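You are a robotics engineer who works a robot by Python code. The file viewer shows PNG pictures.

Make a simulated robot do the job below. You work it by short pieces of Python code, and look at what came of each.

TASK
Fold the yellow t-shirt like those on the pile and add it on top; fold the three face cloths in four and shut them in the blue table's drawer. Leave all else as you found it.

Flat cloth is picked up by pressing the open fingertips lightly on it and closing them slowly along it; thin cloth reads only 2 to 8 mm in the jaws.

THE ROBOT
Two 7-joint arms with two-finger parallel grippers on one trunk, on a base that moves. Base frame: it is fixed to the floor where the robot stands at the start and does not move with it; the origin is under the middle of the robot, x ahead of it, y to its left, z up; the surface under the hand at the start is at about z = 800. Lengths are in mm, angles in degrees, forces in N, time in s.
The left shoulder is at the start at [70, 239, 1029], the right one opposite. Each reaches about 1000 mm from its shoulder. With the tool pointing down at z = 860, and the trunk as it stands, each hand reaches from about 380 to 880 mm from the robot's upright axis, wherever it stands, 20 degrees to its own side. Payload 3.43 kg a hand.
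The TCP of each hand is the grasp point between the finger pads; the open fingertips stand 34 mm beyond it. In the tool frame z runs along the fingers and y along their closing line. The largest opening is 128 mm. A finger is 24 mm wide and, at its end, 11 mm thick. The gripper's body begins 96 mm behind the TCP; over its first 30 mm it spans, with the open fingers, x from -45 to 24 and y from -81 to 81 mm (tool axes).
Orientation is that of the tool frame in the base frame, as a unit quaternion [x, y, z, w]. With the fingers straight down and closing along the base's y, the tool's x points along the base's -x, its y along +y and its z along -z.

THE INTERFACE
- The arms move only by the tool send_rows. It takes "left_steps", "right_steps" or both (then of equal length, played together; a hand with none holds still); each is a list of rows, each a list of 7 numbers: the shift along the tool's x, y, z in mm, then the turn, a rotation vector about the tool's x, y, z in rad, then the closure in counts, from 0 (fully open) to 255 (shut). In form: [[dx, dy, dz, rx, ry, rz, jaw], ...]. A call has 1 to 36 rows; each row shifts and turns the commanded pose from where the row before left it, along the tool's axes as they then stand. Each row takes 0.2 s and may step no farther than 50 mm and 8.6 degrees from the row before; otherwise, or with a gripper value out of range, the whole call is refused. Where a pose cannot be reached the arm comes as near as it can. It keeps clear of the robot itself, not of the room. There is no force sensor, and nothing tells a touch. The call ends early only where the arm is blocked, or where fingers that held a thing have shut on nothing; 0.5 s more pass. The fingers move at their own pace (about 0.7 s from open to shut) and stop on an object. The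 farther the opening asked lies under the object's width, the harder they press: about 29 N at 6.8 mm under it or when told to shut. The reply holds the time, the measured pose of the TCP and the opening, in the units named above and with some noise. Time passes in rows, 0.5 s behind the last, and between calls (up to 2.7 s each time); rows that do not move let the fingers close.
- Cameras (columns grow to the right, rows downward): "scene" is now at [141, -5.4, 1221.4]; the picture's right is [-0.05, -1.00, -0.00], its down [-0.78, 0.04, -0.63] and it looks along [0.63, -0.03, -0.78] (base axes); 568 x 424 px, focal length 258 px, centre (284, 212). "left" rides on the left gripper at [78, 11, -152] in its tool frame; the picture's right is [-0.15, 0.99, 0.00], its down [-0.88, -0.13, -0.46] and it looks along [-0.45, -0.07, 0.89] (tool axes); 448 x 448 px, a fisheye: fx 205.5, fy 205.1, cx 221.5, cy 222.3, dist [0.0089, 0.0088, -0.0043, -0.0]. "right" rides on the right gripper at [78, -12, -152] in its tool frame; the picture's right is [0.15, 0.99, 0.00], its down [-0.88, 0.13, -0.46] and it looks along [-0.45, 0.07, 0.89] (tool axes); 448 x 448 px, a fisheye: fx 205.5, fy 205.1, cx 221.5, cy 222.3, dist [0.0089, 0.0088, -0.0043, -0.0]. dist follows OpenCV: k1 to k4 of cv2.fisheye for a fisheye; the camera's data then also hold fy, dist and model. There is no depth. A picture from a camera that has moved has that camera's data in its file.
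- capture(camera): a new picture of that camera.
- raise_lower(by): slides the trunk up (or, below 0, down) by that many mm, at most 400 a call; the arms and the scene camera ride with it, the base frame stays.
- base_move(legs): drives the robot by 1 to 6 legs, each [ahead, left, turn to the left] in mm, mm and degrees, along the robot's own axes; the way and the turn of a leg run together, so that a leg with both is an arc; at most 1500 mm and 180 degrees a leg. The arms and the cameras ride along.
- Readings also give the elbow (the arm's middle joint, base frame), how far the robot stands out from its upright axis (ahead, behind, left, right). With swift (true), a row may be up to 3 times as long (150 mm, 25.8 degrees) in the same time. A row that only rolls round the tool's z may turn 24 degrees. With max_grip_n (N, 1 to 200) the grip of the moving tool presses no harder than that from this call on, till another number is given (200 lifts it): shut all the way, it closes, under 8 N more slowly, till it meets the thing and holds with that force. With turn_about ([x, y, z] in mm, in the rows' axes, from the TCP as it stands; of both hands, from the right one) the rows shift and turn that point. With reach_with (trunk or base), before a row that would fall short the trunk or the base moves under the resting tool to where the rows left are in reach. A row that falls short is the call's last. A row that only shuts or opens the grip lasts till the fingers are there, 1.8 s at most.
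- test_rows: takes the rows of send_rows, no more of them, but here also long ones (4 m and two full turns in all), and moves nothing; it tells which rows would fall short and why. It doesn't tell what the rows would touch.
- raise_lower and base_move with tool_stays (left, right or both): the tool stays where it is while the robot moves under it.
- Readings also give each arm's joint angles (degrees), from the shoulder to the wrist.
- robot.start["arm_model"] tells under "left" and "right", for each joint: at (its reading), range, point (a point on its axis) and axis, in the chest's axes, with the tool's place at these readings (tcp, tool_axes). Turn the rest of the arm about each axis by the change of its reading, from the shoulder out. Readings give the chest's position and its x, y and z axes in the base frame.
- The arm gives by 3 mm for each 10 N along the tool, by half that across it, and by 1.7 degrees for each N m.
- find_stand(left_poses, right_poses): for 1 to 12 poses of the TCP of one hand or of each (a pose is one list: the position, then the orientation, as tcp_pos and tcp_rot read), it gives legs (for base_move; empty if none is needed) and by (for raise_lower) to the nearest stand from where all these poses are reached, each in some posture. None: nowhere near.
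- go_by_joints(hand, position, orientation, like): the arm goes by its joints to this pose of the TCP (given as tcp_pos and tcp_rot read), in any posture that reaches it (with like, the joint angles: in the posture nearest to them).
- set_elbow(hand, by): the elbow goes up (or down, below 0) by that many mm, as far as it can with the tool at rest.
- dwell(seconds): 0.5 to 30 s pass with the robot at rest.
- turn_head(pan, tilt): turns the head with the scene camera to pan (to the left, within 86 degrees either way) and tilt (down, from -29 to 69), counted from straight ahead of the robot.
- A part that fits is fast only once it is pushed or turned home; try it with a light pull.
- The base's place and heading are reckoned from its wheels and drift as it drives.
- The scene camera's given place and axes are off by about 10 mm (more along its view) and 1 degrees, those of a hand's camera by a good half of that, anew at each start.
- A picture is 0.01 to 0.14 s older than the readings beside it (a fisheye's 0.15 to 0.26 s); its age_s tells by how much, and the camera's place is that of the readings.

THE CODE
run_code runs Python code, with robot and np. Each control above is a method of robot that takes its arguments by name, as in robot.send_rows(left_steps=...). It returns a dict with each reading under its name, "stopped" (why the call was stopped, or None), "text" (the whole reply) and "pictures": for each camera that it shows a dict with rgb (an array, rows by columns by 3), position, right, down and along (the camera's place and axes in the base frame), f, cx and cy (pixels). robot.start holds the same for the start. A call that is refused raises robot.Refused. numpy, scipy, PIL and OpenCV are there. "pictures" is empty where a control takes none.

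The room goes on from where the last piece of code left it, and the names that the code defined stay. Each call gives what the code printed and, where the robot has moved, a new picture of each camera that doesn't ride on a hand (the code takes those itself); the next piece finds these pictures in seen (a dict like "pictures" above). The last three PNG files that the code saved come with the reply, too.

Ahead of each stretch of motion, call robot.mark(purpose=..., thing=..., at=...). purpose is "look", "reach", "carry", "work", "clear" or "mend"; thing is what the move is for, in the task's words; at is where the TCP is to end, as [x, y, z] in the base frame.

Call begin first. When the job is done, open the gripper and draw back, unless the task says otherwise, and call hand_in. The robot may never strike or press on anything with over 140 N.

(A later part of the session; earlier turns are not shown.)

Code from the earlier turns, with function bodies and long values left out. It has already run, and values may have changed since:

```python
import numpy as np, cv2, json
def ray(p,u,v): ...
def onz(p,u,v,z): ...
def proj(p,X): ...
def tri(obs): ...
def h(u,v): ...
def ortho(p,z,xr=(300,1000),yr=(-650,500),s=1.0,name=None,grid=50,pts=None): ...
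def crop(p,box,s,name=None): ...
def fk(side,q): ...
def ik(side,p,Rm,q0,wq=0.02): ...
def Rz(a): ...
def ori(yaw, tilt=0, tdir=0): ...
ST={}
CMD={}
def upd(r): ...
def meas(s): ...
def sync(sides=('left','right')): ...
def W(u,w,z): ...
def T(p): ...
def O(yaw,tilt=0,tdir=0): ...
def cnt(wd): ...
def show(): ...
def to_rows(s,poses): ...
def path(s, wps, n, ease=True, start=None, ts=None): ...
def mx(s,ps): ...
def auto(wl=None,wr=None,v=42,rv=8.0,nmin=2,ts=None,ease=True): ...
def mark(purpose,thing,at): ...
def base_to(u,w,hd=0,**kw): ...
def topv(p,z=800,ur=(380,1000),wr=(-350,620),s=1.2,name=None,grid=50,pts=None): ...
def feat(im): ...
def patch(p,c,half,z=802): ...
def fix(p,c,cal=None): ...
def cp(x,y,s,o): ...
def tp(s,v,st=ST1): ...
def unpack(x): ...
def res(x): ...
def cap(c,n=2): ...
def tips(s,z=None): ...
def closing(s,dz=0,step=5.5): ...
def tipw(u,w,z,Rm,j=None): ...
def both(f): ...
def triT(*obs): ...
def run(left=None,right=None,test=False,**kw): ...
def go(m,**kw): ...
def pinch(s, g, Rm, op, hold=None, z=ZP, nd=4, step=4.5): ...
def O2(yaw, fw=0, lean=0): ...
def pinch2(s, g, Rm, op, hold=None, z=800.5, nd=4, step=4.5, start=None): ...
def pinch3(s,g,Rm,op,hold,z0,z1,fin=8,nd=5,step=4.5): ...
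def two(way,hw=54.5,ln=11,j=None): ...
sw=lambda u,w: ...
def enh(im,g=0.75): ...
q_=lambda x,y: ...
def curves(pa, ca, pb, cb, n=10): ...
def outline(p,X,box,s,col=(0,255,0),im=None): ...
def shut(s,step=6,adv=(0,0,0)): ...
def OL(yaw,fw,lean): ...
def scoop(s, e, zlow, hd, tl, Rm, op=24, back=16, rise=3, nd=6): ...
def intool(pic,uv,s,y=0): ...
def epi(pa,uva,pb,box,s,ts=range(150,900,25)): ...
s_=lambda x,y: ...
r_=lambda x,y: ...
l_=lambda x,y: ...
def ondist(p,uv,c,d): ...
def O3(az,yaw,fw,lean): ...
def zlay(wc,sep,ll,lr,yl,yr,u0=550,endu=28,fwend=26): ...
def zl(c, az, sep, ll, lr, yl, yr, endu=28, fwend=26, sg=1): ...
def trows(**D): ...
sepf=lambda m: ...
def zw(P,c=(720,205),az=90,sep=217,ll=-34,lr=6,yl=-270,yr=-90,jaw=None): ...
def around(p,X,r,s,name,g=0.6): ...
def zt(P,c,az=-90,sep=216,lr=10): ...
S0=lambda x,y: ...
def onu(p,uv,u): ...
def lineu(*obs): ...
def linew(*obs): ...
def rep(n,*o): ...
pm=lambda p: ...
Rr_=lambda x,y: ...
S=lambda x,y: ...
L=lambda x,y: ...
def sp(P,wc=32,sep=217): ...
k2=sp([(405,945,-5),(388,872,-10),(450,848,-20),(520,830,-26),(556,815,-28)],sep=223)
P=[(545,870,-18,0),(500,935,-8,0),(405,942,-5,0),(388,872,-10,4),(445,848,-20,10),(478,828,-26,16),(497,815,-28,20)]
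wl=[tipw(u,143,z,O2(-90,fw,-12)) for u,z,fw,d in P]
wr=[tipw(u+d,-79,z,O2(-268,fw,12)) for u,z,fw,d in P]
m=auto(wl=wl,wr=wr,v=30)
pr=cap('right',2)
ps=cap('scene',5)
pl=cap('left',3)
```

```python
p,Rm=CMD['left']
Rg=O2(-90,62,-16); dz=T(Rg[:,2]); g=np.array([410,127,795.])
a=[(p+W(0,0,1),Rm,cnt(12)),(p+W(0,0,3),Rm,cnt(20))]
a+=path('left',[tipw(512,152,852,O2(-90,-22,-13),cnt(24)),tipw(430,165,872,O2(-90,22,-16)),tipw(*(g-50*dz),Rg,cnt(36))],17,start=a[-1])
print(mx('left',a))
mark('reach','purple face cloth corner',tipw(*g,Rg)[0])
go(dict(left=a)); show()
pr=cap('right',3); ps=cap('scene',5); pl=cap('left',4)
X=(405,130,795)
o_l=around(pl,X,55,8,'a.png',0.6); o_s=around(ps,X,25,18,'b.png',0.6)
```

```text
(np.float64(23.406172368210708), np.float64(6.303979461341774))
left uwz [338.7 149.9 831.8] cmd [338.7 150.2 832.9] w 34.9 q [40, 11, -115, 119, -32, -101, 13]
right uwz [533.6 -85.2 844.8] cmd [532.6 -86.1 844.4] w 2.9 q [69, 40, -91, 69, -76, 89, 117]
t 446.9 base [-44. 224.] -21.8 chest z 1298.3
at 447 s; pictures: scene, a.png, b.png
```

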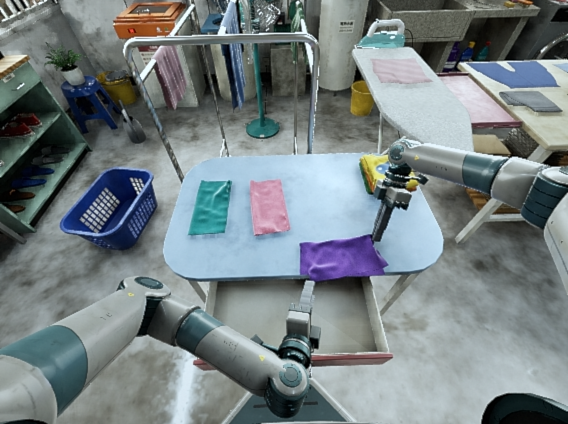

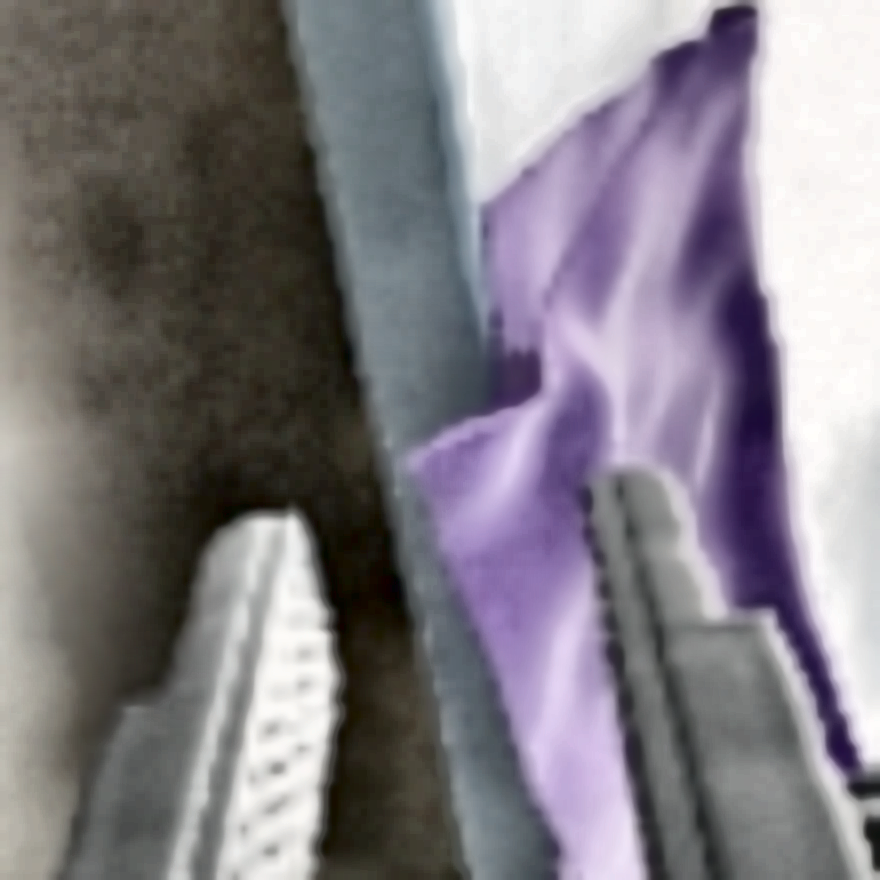

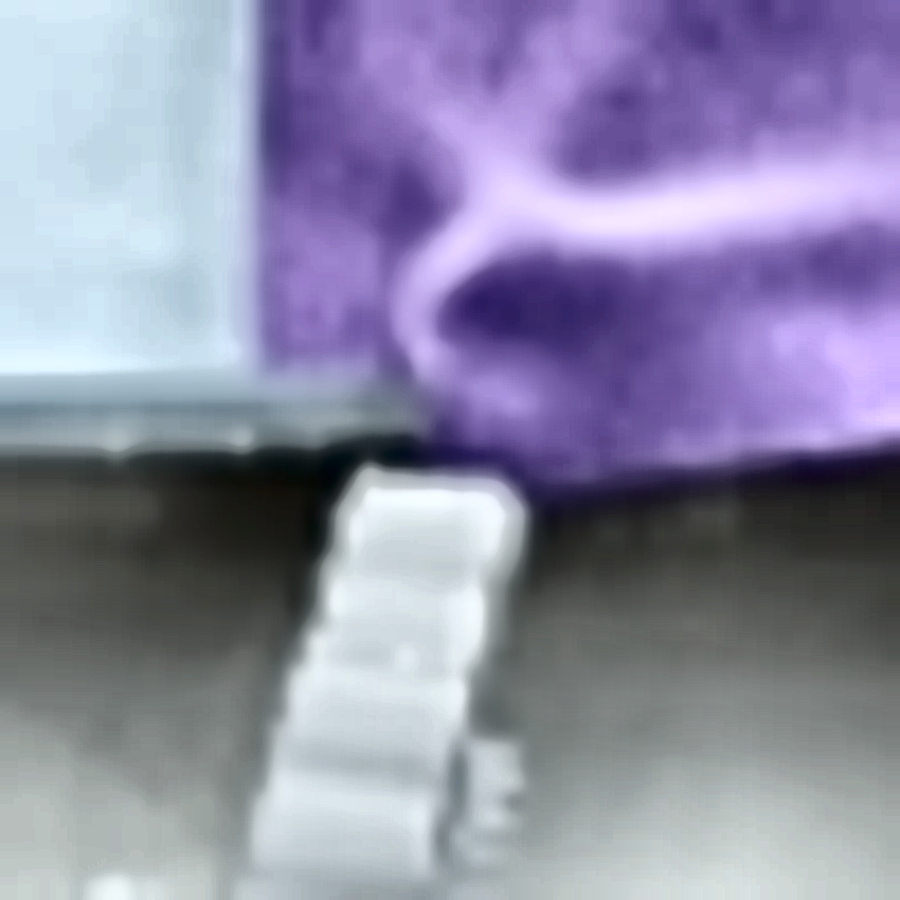

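```python
L=lambda x,y:(pl,cp(x,y,8,o_l)); S=lambda x,y:(ps,cp(x,y,18,o_s))
print('TL',triT(L(410,460),(ps,proj(ps,W(392,138,800)))),triT(L(410,460),S(432,535)))
print('side edge',triT(L(540,397),S(420,365)),'ridge',triT(L(548,305),S(400,290)),'BL',triT(L(487,205),S(262,365)))
print('table edge',[T(onz(pl,*L(x,y)[1],800)).round().tolist() for x,y in[(440,20),(478,220)]])
```

```text
TL (array([393., 137., 796.]), [0.8, 0.8]) (array([392., 138., 796.]), [0.4, 0.4])
side edge (array([414., 136., 808.]), [2.0, 2.0]) ridge (array([432., 139., 801.]), [0.2, 0.2]) BL (array([421., 162., 798.]), [0.0, 0.0])
table edge [[414.0, 195.0, 800.0], [415.0, 163.0, 800.0]]
at 447 s; pictures: none, as the robot has not moved
```

```python
g=np.array([409.5,127,798.5])
a=path('left',[tipw(*g,Rg,cnt(32))],5); p=a[-1][0]
a+=[(p,Rg,cnt(w_)) for w_ in(25,18,12,6,0)]
go(dict(left=a)); show()
pl=cap('left',3); around(pl,X,55,8,'a.png',0.6)
if 1.2<ST['left_width']<3:
    p,Rm=CMD['right']
    r_=[(p+W(0,0,1),Rm,cnt(12)),(p+W(0,0,3),Rm,cnt(20))]
    r_+=path('right',[tipw(532,-88,855,O2(-266,-22,13),cnt(24)),tipw(540,-90,930,O2(-200,-5,25)),tipw(545,-50,985,O2(-90,0,58),cnt(34))],32,start=r_[-1])
    l_=[CMD['left']+(255,)]*6
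    l_+=path('left',[tipw(412,125,850,O2(-90,48,-16)),tipw(460,110,970,O2(-90,22,-12)),tipw(540,130,1122,O2(-90,0,-8))],28)
    print(mx('right',r_),mx('left',l_),trows(left=l_,right=r_))
```

```text
left uwz [380.1 136.2 812.7] cmd [380.6 136.4 813.8] w 1.9 q [42, 10, -113, 113, -29, -94, 15]
right uwz [533.5 -85.3 844.9] cmd [532.6 -86.1 844.4] w 2.9 q [69, 40, -91, 69, -76, 89, 117]
t 449.9 base [-44. 224.] -21.8 chest z 1297.4
(np.float64(24.527151138156743), np.float64(6.724861343014635)) (np.float64(16.560642951326628), np.float64(2.978070256171676)) OK
at 450 s; pictures: scene, a.png
```

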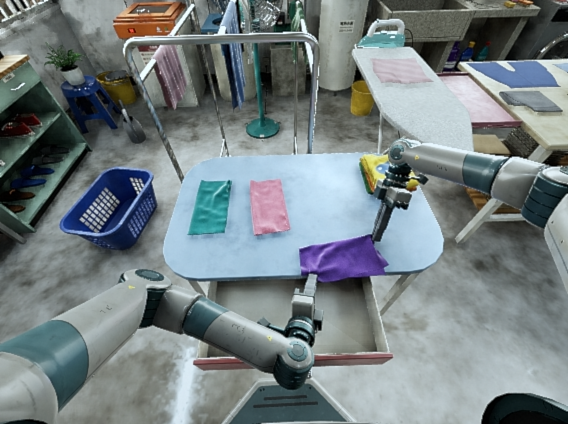

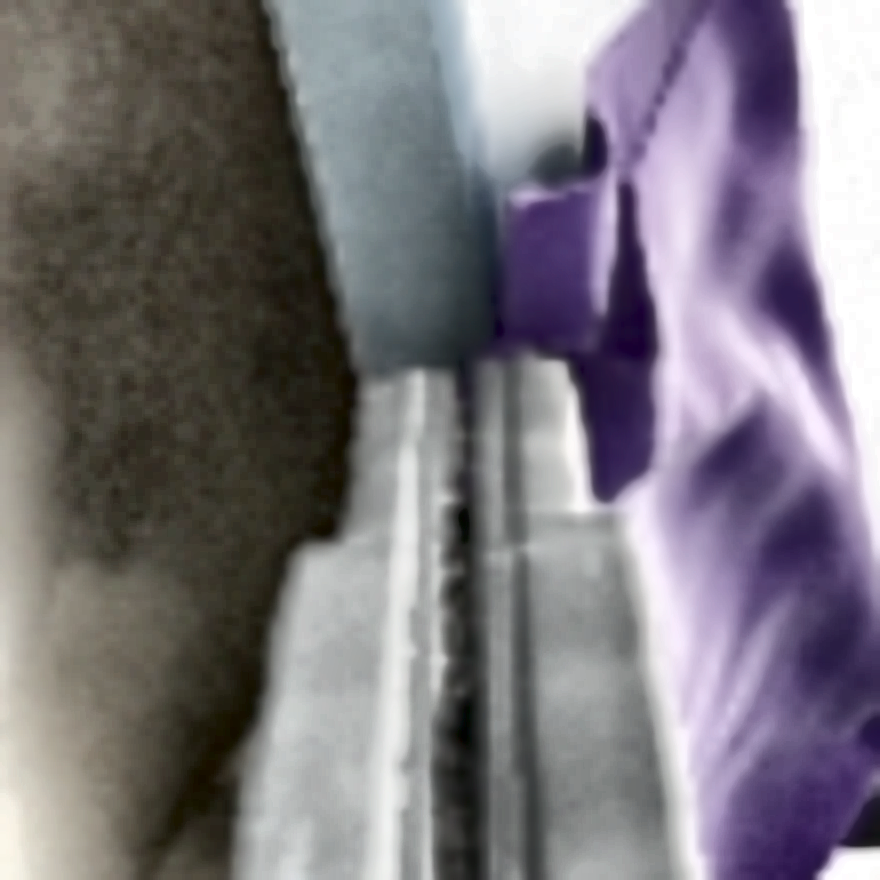

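```python
mark('mend','purple face cloth: hang it by a true corner',l_[-1][0])
run(left=l_,right=r_); show()
upd(robot.dwell(seconds=3))
q=cap('left',1); upd(robot.dwell(seconds=.5))
pl=cap('left',1); ps=cap('scene',2); pr=cap('right',2)
X=(540,130,950)
o_l=around(pl,X,75,6,'a.png',0.6); o_s=around(ps,X,55,8,'b.png',0.6); o_r=around(pr,X,125,3.6,'c.png',0.6); print((pm(q)^pm(pl)).sum(),pm(pl).sum())
```

```text
left uwz [ 540.   134.3 1155.4] cmd [ 540.   134.7 1155.7] w 1.9 q [88, 7, -72, 89, 88, -99, -8]
right uwz [ 546.3  -77.9 1004.1] cmd [ 545.   -78.8 1003. ] w 34.7 q [50, 60, -57, 88, -52, 70, -81]
t 457.3 base [-44. 224.] -21.8 chest z 1298.7
482 2490
at 462 s; pictures: scene, a.png, b.png, c.png
```

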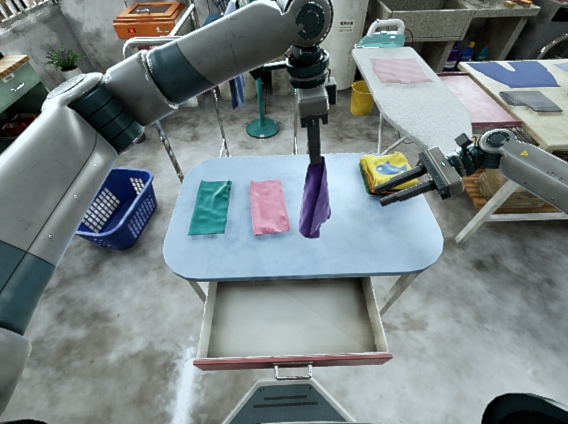

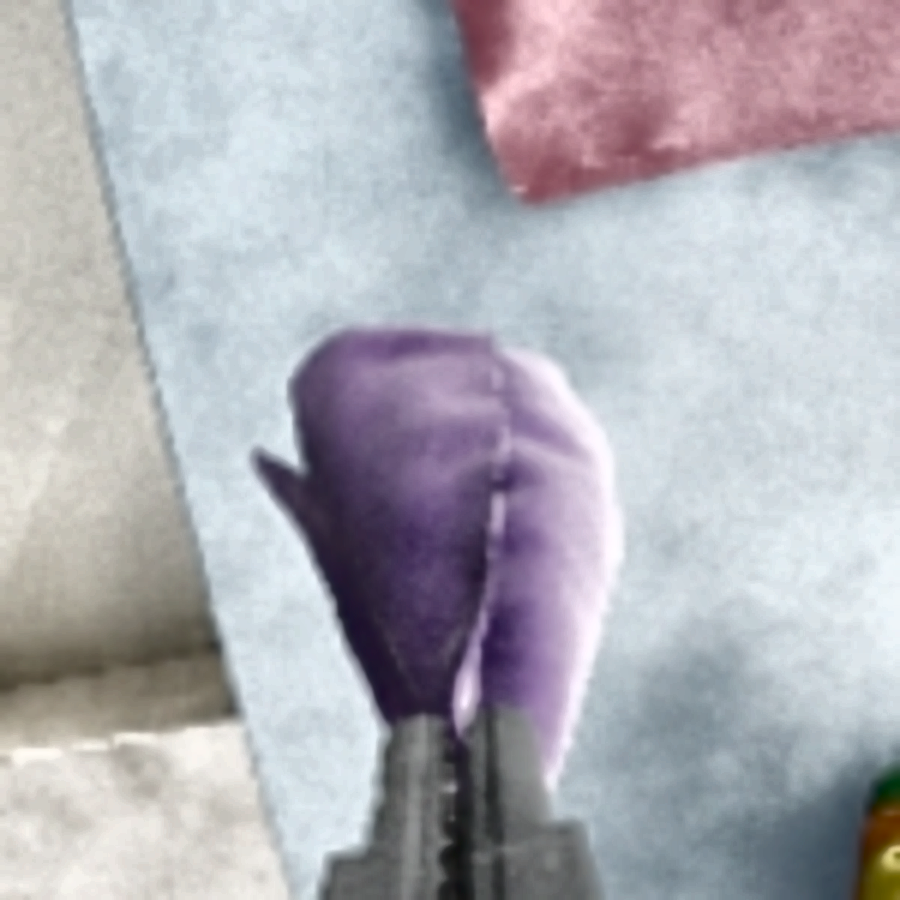

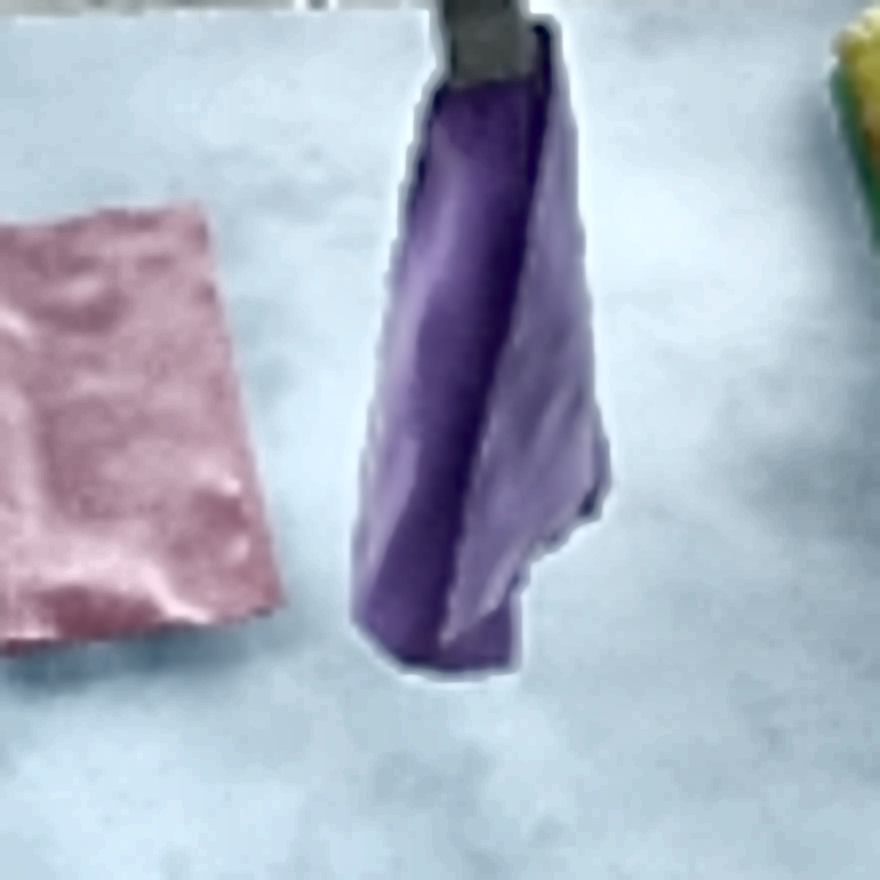

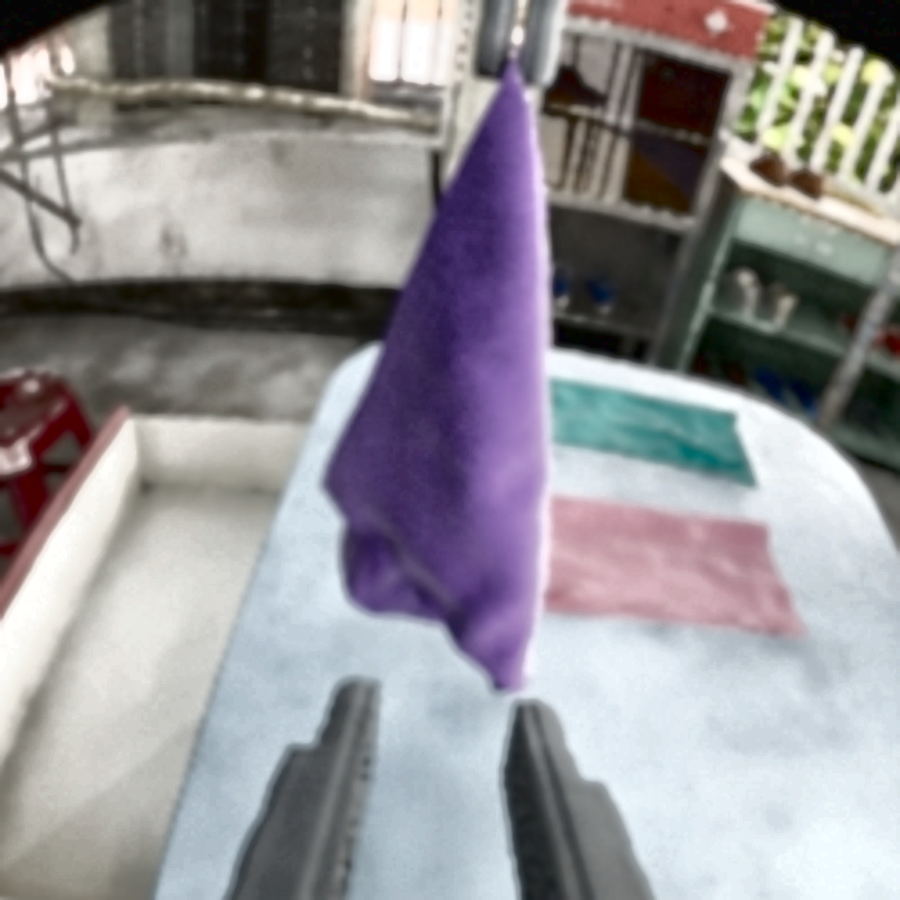

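```python
import datetime, inspect
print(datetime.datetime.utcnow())
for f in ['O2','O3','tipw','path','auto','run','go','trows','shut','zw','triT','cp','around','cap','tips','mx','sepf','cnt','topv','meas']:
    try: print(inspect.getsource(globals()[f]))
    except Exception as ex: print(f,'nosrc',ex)
print(tips())
```

```text
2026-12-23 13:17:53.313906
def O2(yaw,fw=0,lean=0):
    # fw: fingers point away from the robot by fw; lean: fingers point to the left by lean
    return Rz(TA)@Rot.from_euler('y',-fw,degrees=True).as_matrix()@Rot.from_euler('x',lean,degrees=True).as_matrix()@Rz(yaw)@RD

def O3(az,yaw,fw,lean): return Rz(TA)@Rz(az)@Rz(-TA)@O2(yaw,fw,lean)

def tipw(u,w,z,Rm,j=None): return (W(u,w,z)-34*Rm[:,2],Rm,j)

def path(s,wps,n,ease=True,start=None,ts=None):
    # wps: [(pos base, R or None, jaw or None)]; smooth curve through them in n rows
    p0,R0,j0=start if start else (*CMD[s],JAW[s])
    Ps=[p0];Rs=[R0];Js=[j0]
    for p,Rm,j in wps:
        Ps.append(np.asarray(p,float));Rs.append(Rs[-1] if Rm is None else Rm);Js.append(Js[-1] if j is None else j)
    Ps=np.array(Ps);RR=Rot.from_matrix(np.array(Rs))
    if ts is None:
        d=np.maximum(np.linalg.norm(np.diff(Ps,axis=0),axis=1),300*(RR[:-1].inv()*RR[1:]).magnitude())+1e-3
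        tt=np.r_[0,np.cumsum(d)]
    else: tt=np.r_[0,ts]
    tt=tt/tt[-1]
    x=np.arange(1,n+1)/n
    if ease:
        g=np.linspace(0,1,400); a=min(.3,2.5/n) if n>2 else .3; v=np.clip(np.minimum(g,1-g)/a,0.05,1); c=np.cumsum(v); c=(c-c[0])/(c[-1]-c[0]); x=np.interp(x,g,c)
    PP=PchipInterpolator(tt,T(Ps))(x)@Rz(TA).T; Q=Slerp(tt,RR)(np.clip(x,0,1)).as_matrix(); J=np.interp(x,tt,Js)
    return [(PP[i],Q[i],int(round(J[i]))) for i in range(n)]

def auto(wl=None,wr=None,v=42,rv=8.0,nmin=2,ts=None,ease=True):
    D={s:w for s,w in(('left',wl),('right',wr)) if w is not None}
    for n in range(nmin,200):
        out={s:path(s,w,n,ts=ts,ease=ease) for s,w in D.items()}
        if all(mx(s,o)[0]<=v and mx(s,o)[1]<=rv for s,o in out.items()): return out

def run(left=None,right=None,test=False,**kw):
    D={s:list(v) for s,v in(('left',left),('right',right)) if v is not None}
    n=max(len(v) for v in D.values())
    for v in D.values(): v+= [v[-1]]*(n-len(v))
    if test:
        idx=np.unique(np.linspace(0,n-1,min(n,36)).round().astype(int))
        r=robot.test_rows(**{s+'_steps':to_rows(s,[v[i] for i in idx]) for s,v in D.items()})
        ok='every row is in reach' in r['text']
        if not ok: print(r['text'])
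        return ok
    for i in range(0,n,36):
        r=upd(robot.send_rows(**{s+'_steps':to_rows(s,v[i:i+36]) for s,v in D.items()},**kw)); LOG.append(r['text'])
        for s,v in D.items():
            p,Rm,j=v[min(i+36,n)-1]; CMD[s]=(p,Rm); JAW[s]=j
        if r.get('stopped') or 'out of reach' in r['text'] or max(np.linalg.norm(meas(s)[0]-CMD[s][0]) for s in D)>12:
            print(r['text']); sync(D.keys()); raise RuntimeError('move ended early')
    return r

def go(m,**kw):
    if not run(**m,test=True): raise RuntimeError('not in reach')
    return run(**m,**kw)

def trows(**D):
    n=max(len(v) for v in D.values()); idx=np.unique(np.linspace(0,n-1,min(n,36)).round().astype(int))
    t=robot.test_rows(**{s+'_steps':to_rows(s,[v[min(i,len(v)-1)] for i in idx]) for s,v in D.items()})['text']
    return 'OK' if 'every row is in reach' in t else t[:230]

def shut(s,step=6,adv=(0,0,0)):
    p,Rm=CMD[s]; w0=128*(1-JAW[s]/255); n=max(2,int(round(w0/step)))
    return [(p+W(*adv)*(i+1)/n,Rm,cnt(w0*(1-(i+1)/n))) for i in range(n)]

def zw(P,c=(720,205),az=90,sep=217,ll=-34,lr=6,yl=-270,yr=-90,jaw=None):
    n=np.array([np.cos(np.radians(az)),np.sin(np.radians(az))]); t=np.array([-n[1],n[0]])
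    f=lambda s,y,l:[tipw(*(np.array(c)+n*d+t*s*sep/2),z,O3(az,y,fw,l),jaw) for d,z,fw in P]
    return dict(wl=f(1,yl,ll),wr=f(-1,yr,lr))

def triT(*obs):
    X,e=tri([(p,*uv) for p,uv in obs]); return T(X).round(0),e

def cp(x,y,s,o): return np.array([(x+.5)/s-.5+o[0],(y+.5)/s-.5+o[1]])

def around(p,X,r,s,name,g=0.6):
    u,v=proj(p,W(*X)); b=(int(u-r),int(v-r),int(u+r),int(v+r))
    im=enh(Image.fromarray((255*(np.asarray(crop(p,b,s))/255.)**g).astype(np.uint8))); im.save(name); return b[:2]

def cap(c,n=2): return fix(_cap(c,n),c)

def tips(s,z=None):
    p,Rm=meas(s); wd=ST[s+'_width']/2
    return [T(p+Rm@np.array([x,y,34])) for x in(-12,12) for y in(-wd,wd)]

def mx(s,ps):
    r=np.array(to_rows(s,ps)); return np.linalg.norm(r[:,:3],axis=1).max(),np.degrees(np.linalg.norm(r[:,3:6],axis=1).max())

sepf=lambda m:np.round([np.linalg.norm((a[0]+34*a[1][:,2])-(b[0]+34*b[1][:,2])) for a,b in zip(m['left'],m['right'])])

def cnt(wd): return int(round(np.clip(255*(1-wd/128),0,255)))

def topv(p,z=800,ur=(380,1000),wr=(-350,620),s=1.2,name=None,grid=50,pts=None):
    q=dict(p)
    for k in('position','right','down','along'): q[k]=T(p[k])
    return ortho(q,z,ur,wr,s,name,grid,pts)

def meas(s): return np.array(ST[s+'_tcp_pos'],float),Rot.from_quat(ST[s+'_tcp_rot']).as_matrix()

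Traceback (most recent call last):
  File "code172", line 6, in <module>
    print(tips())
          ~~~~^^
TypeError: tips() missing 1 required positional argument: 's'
at 462 s; pictures: none, as the robot has not moved
```

```python
pl=cap('left');pr=cap('right');ps=cap('scene')
o_l=around(pl,(520,130,930),80,6,'a_l.png')
o_s=around(ps,(520,130,960),70,7,'a_s.png')
o_r=around(pr,(520,130,960),130,3.6,'a_r.png')
print(o_l,o_s,o_r)
print(np.mean(tips('left'),0),np.mean(tips('right'),0))
```

```text
(128, 78) (241, 142) (83, -5)
[ 540.06280336  129.6420015  1121.72987418] [546.18935185 -49.24494855 986.06530017]
at 462 s; pictures: a_l.png, a_s.png, a_r.png
```

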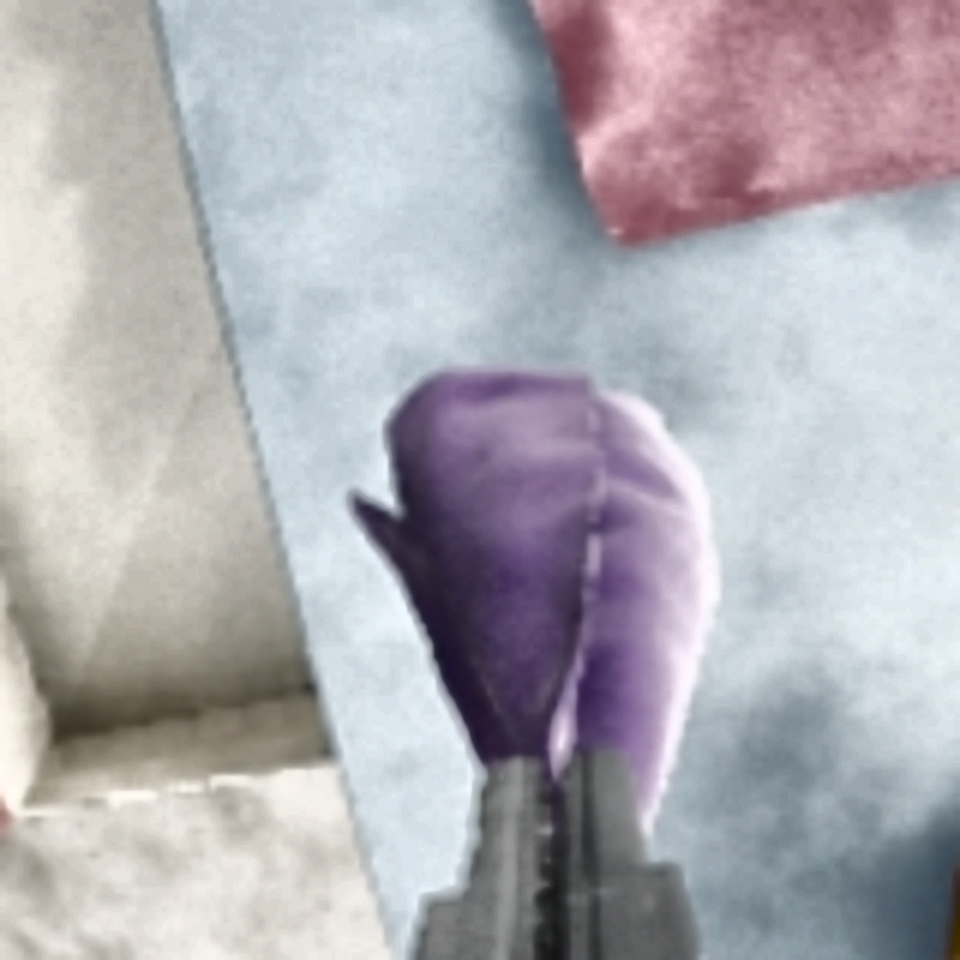

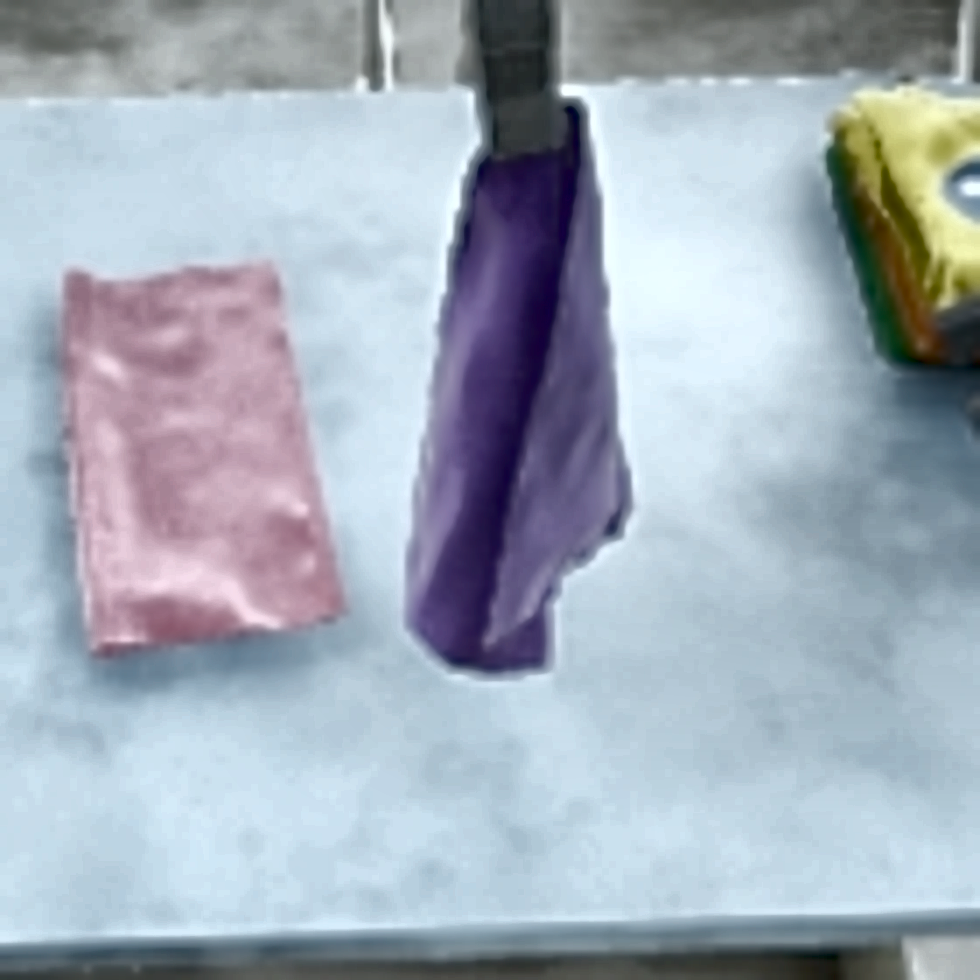

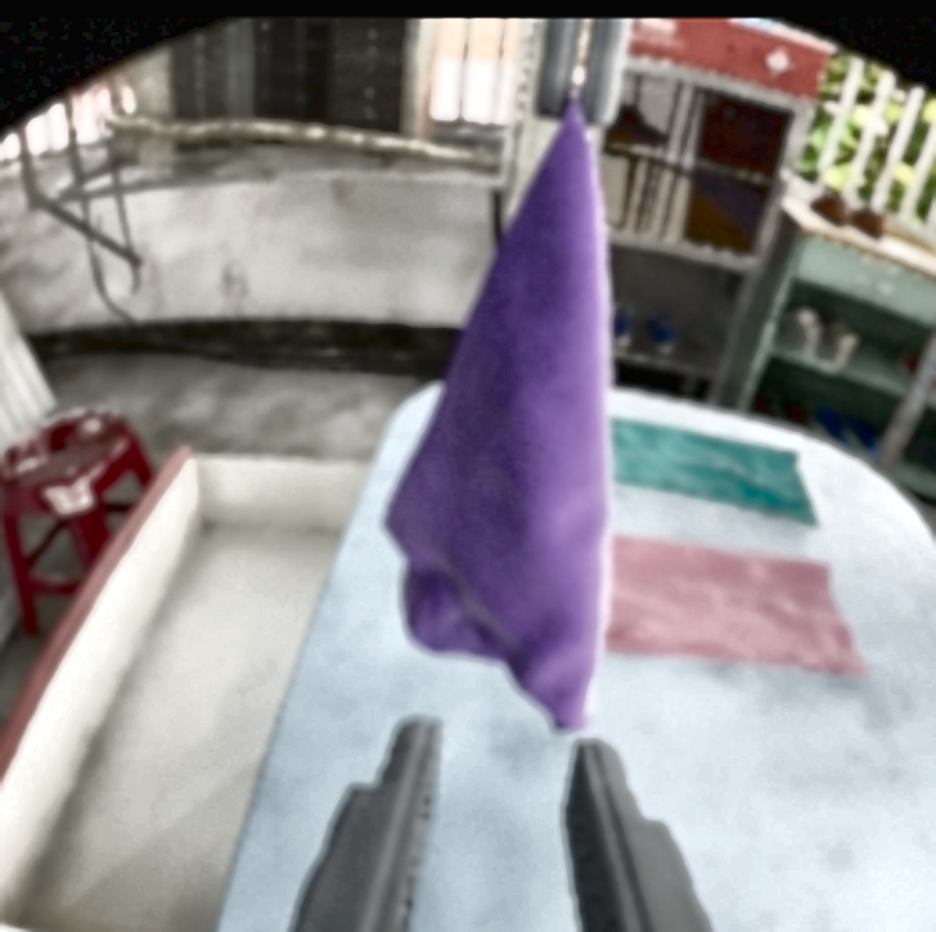

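```python
print(triT((pl,cp(350,493,6,o_l)),(ps,cp(487,648,7,o_s)),(pr,cp(387,523,3.6,o_r))))
print(triT((pl,cp(350,493,6,o_l)),(pr,cp(387,523,3.6,o_r))))
print(triT((ps,cp(487,648,7,o_s)),(pr,cp(387,523,3.6,o_r))))
print('bottom',triT((ps,cp(622,530,7,o_s)),(pr,cp(572,727,3.6,o_r))))
print(ST['left_joints'] if 'left_joints' in ST else [k for k in ST])
```

```text
(array([479., 134., 920.]), [1.7, 1.2, 2.1])
(array([479., 133., 922.]), [1.7, 1.7])
(array([480., 135., 919.]), [1.2, 1.2])
bottom (array([580.,  62., 863.]), [4.6, 4.6])
['stopped', 'text', 'clock', 'left_tcp_pos', 'left_tcp_rot', 'left_width', 'left_joint angles', 'left_elbow', 'right_tcp_pos', 'right_tcp_rot', 'right_width', 'right_joint angles', 'right_elbow', 'trunk travel left (down, up)', 'robot x, y, heading', 'stands out', 'chest position', 'chest axes', 'head pan, tilt', 'arm_model', "left joints allow a turn about the tool's z of", "right joints allow a turn about the tool's z of", 'left hand out of reach, approached as far as the arm can']
at 462 s; pictures: none, as the robot has not moved
```

```python
def poly(pts,n=200):
    pts=np.array(pts,float); d=np.r_[0,np.cumsum(np.linalg.norm(np.diff(pts,axis=0),axis=1))]; t=np.linspace(0,d[-1],n)
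    return np.c_[np.interp(t,d,pts[:,0]),np.interp(t,d,pts[:,1])]
er=poly([(387,523),(410,560),(450,580),(490,620),(520,645),(505,665),(572,727)])
for q in [(487,648),(505,637),(520,625),(548,605),(560,575),(590,555),(622,530)]:
    res=[triT((ps,cp(*q,7,o_s)),(pr,cp(*e_,3.6,o_r))) for e_ in er[::2]]
    k=np.argmin([r[1][0] for r in res]); print(q,er[2*k].round(),res[k])
print(T(ps['position']),T(pr['position']),T(pl['position']))
print(ST['right_joint angles'],ST['left_joint angles'])
```

```text
(487, 648) [406. 554.] (array([490., 132., 903.]), [0.8, 0.8])
(505, 637) [406. 554.] (array([491., 126., 908.]), [0.8, 0.8])
(520, 625) [408. 556.] (array([493., 119., 912.]), [0.3, 0.3])
(548, 605) [398. 541.] (array([490., 110., 929.]), [0.0, 0.0])
(560, 575) [441. 576.] (array([512., 102., 918.]), [0.0, 0.0])
(590, 555) [444. 577.] (array([514.,  90., 927.]), [0.1, 0.1])
(622, 530) [458. 588.] (array([522.,  77., 933.]), [0.0, 0.0])
[  95.16834882  215.59693297 1495.69652291] [ 535.91066656 -161.13856389 1145.25542486] [ 553.19459959  242.11415246 1294.96379722]
[50.2, 60.4, -56.7, 87.5, -51.5, 69.4, -80.6] [87.7, 6.6, -72.1, 89.1, 88.2, -99.4, -8.5]
at 462 s; pictures: none, as the robot has not moved
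```

```python
n=22
x=np.arange(1,n+1)/n; sj=10*x**3-15*x**4+6*x**5
Lp=[tipw(540,130,1122,O3(90*s,-90,0,-8),255) for s in sj]
Rp=path('right',[tipw(484,14,950,O3(-40,-90,0,66),cnt(34))],n)
m=dict(left=Lp,right=Rp)
print(mx('left',Lp),mx('right',Rp),trows(**m))
mark('reach','purple face cloth, second corner',Rp[-1][0])
go(m); upd(robot.dwell(seconds=3))
pl=cap('left');pr=cap('right');ps=cap('scene')
o_l=around(pl,(535,110,930),80,6,'a_l.png')
o_s=around(ps,(535,110,960),70,7,'a_s.png')
o_r=around(pr,(535,100,940),130,3.6,'a_r.png')
print(o_l,o_s,o_r)
```

```text
(np.float64(0.6295328860473168), np.float64(7.628297868377112)) (np.float64(5.813090020291942), np.float64(2.089590952666059)) OK
(127, 76) (247, 137) (84, 27)
at 470 s; pictures: scene, a_l.png, a_s.png, a_r.png
```

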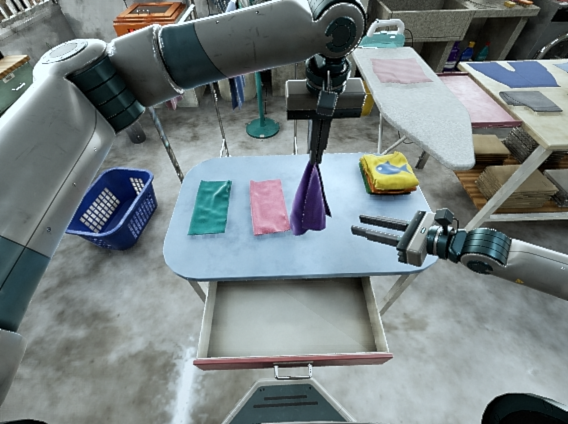

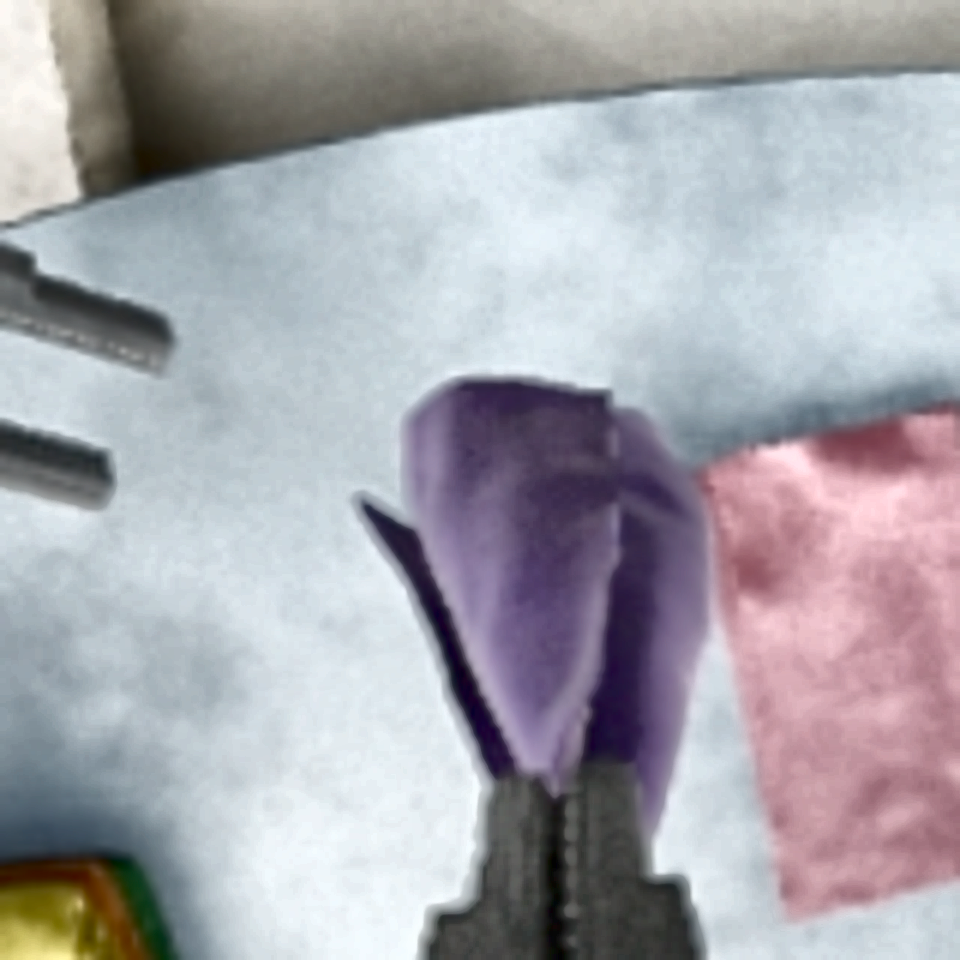

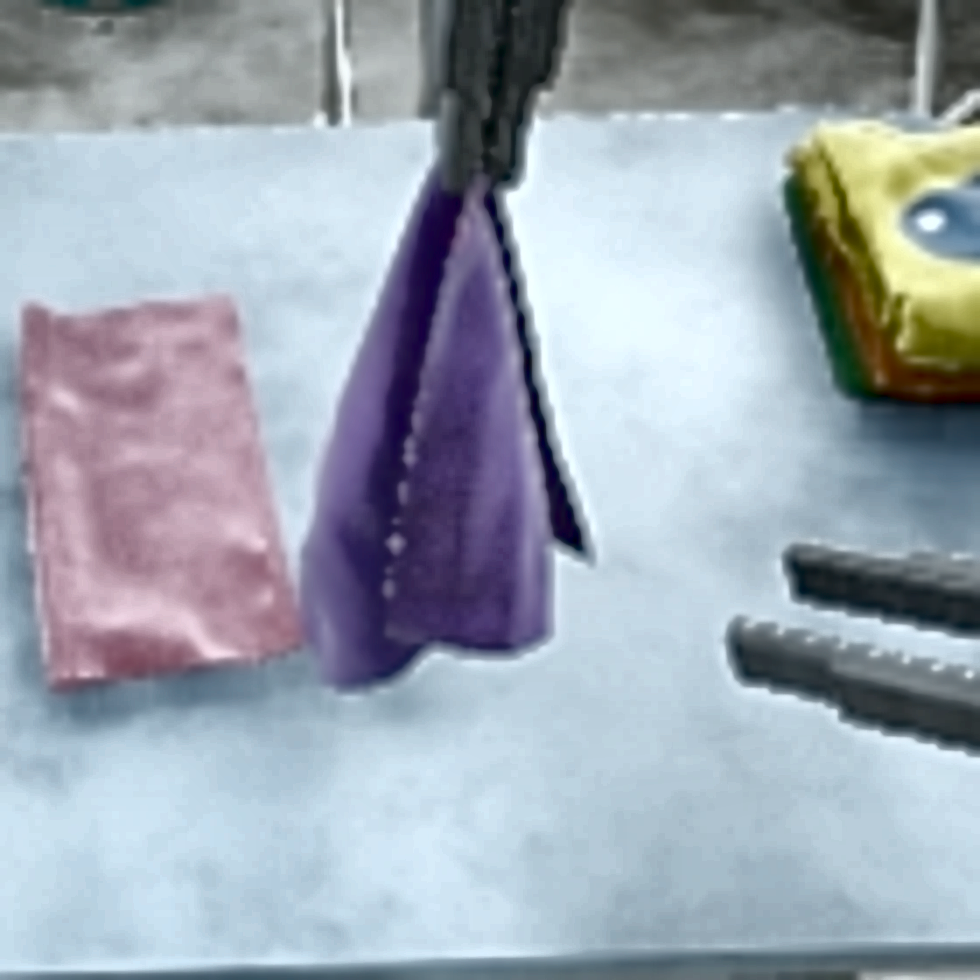

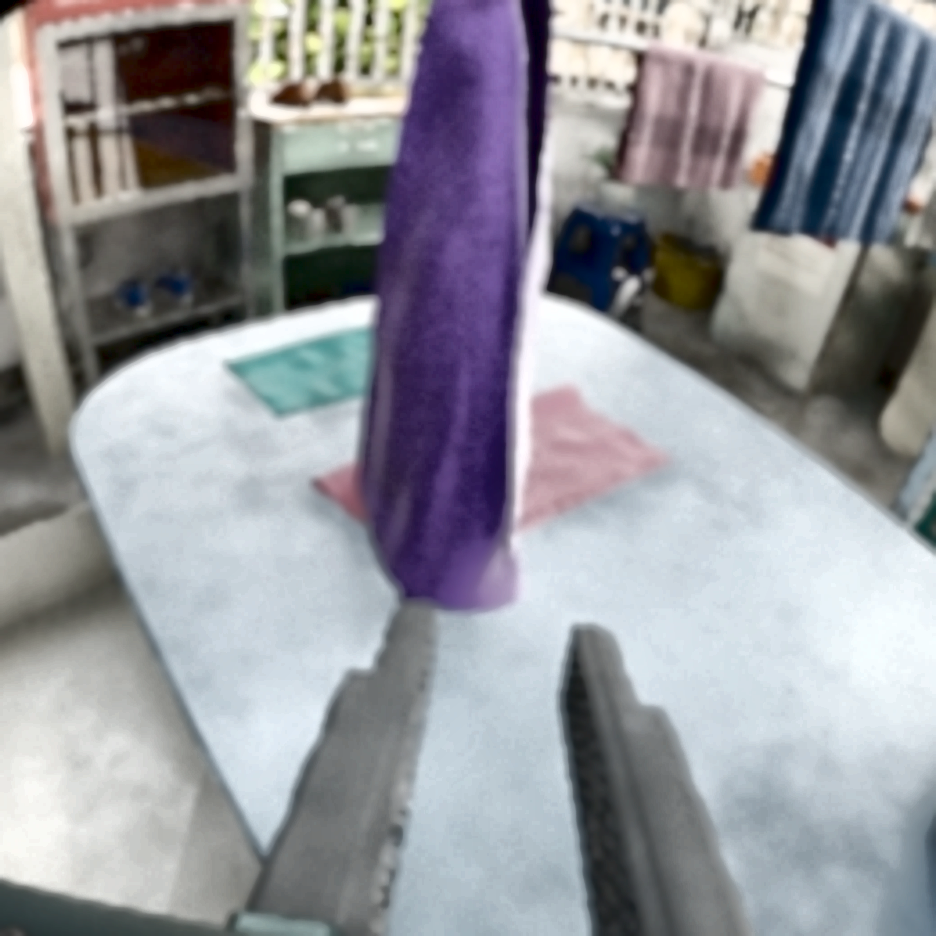

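```python
print(triT((pl,cp(356,494,6,o_l)),(ps,cp(592,560,7,o_s))))
print(triT((pl,cp(356,494,6,o_l)),(ps,cp(592,560,7,o_s)),(pr,cp(513,530,3.6,o_r))))
X=triT((pl,cp(356,494,6,o_l)),(ps,cp(592,560,7,o_s)))[0]; print((np.array(proj(pr,W(*X)))-o_r+.5)*3.6)
upd(robot.dwell(seconds=1.5))
pl=cap('left');pr=cap('right');ps=cap('scene')
o_l=around(pl,(535,110,930),80,6,'a_l.png')
o_s=around(ps,(535,110,960),70,7,'a_s.png')
o_r2=around(pr,X,60,8,'a_r.png')
print(o_l,o_s,o_r2)
```

```text
(array([533.,  69., 920.]), [0.2, 0.2])
(array([530.,  71., 930.]), [0.1, 4.1, 4.2])
[510.29710298 560.2337427 ]
(127, 76) (247, 137) (165, 122)
at 472 s; pictures: scene, a_l.png, a_s.png, a_r.png
```

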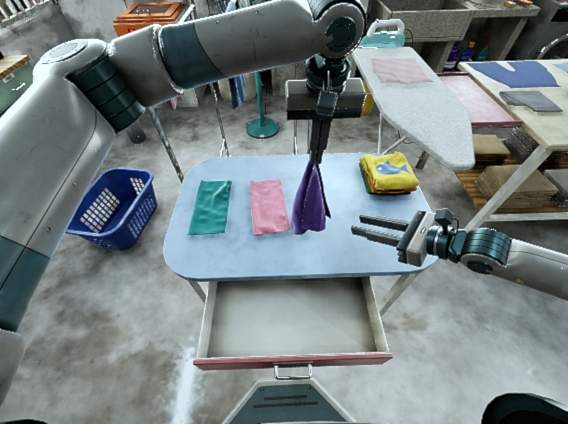

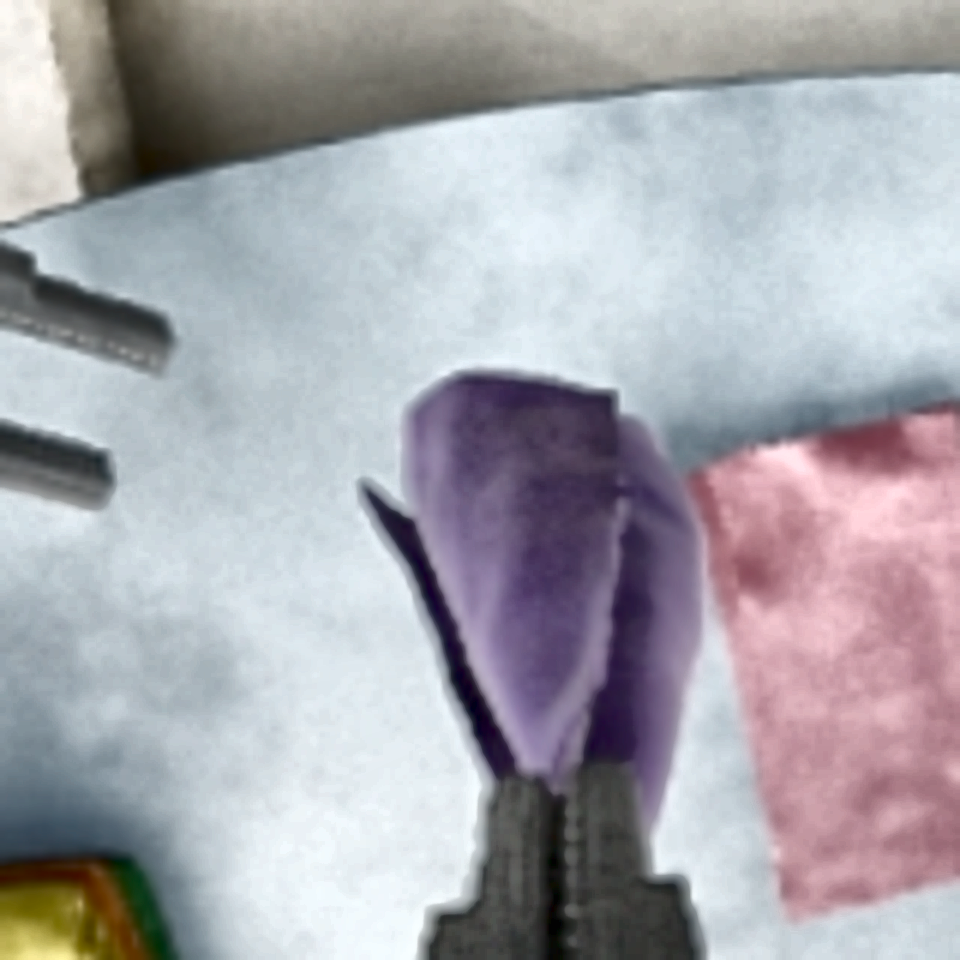

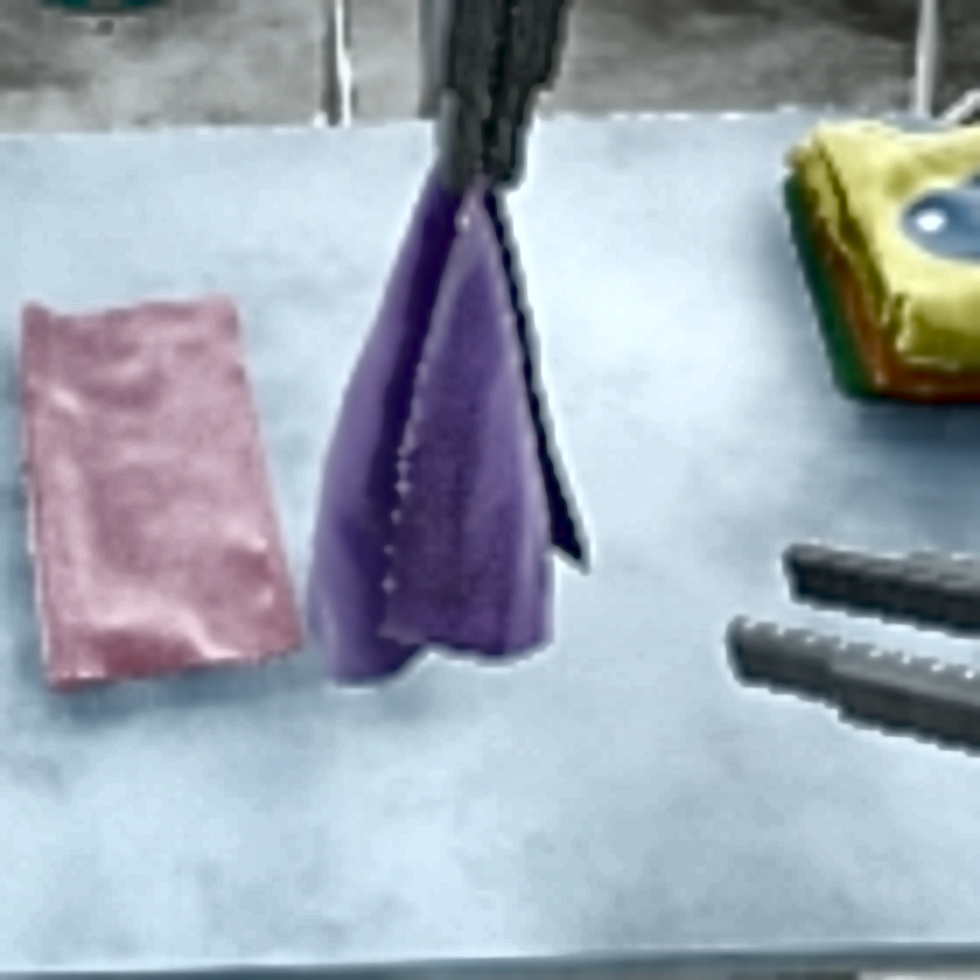

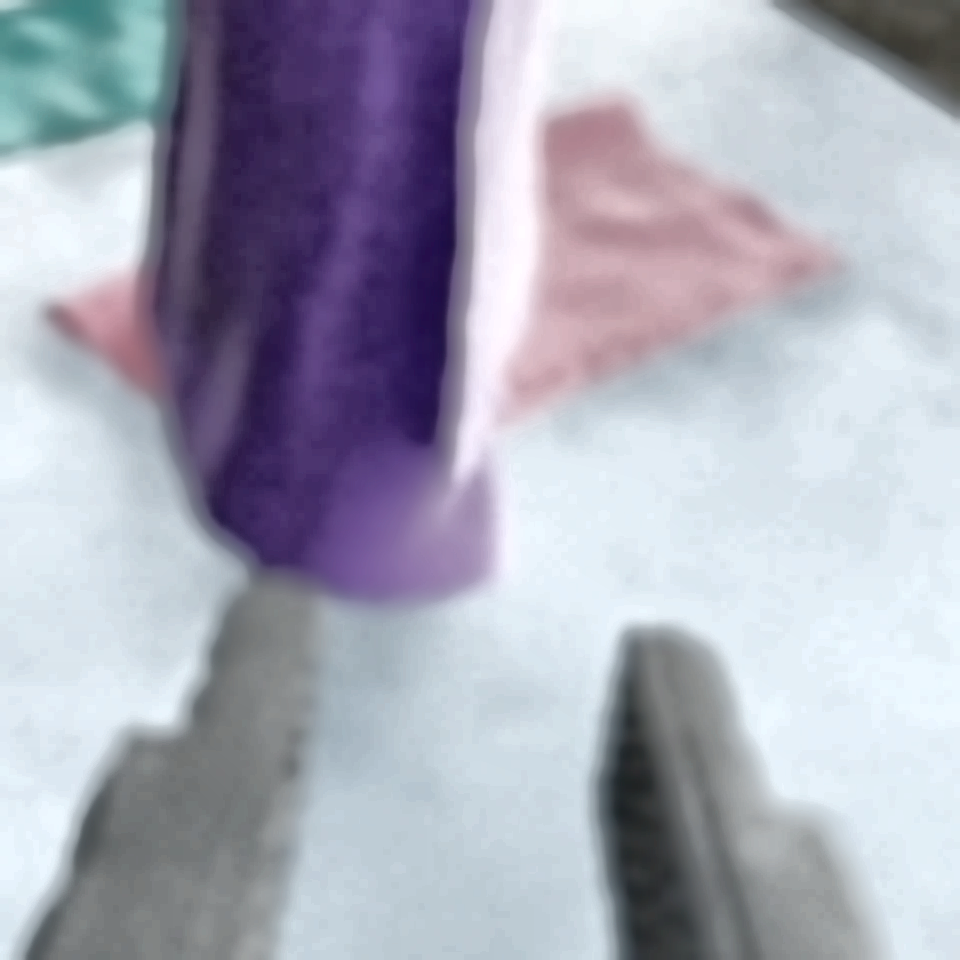

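```python
print(triT((pl,cp(361,481,6,o_l)),(ps,cp(585,568,7,o_s)),(pr,cp(450,490,8,o_r2))))
print(triT((pl,cp(361,481,6,o_l)),(pr,cp(450,490,8,o_r2))))
print('lower edge',triT((pl,cp(410,520,6,o_l)),(ps,cp(553,543,7,o_s))))
print('near roll',onz(pl,*cp(402,440,6,o_l),900) if False else '')
for z in(880,900,920): print(z,T(onz(pl,*cp(402,440,6,o_l),z)).round(),T(onz(pl,*cp(412,520,6,o_l),z)).round())
```

```text
(array([529.,  72., 919.]), [0.8, 0.8, 0.9])
(array([529.,  71., 919.]), [0.7, 0.7])
lower edge (array([546.,  83., 915.]), [0.3, 0.3])
near roll 
880 [528.  81. 880.] [557.  78. 880.]
900 [523.  84. 900.] [551.  81. 900.]
920 [518.  87. 920.] [545.  84. 920.]
at 472 s; pictures: none, as the robot has not moved
```

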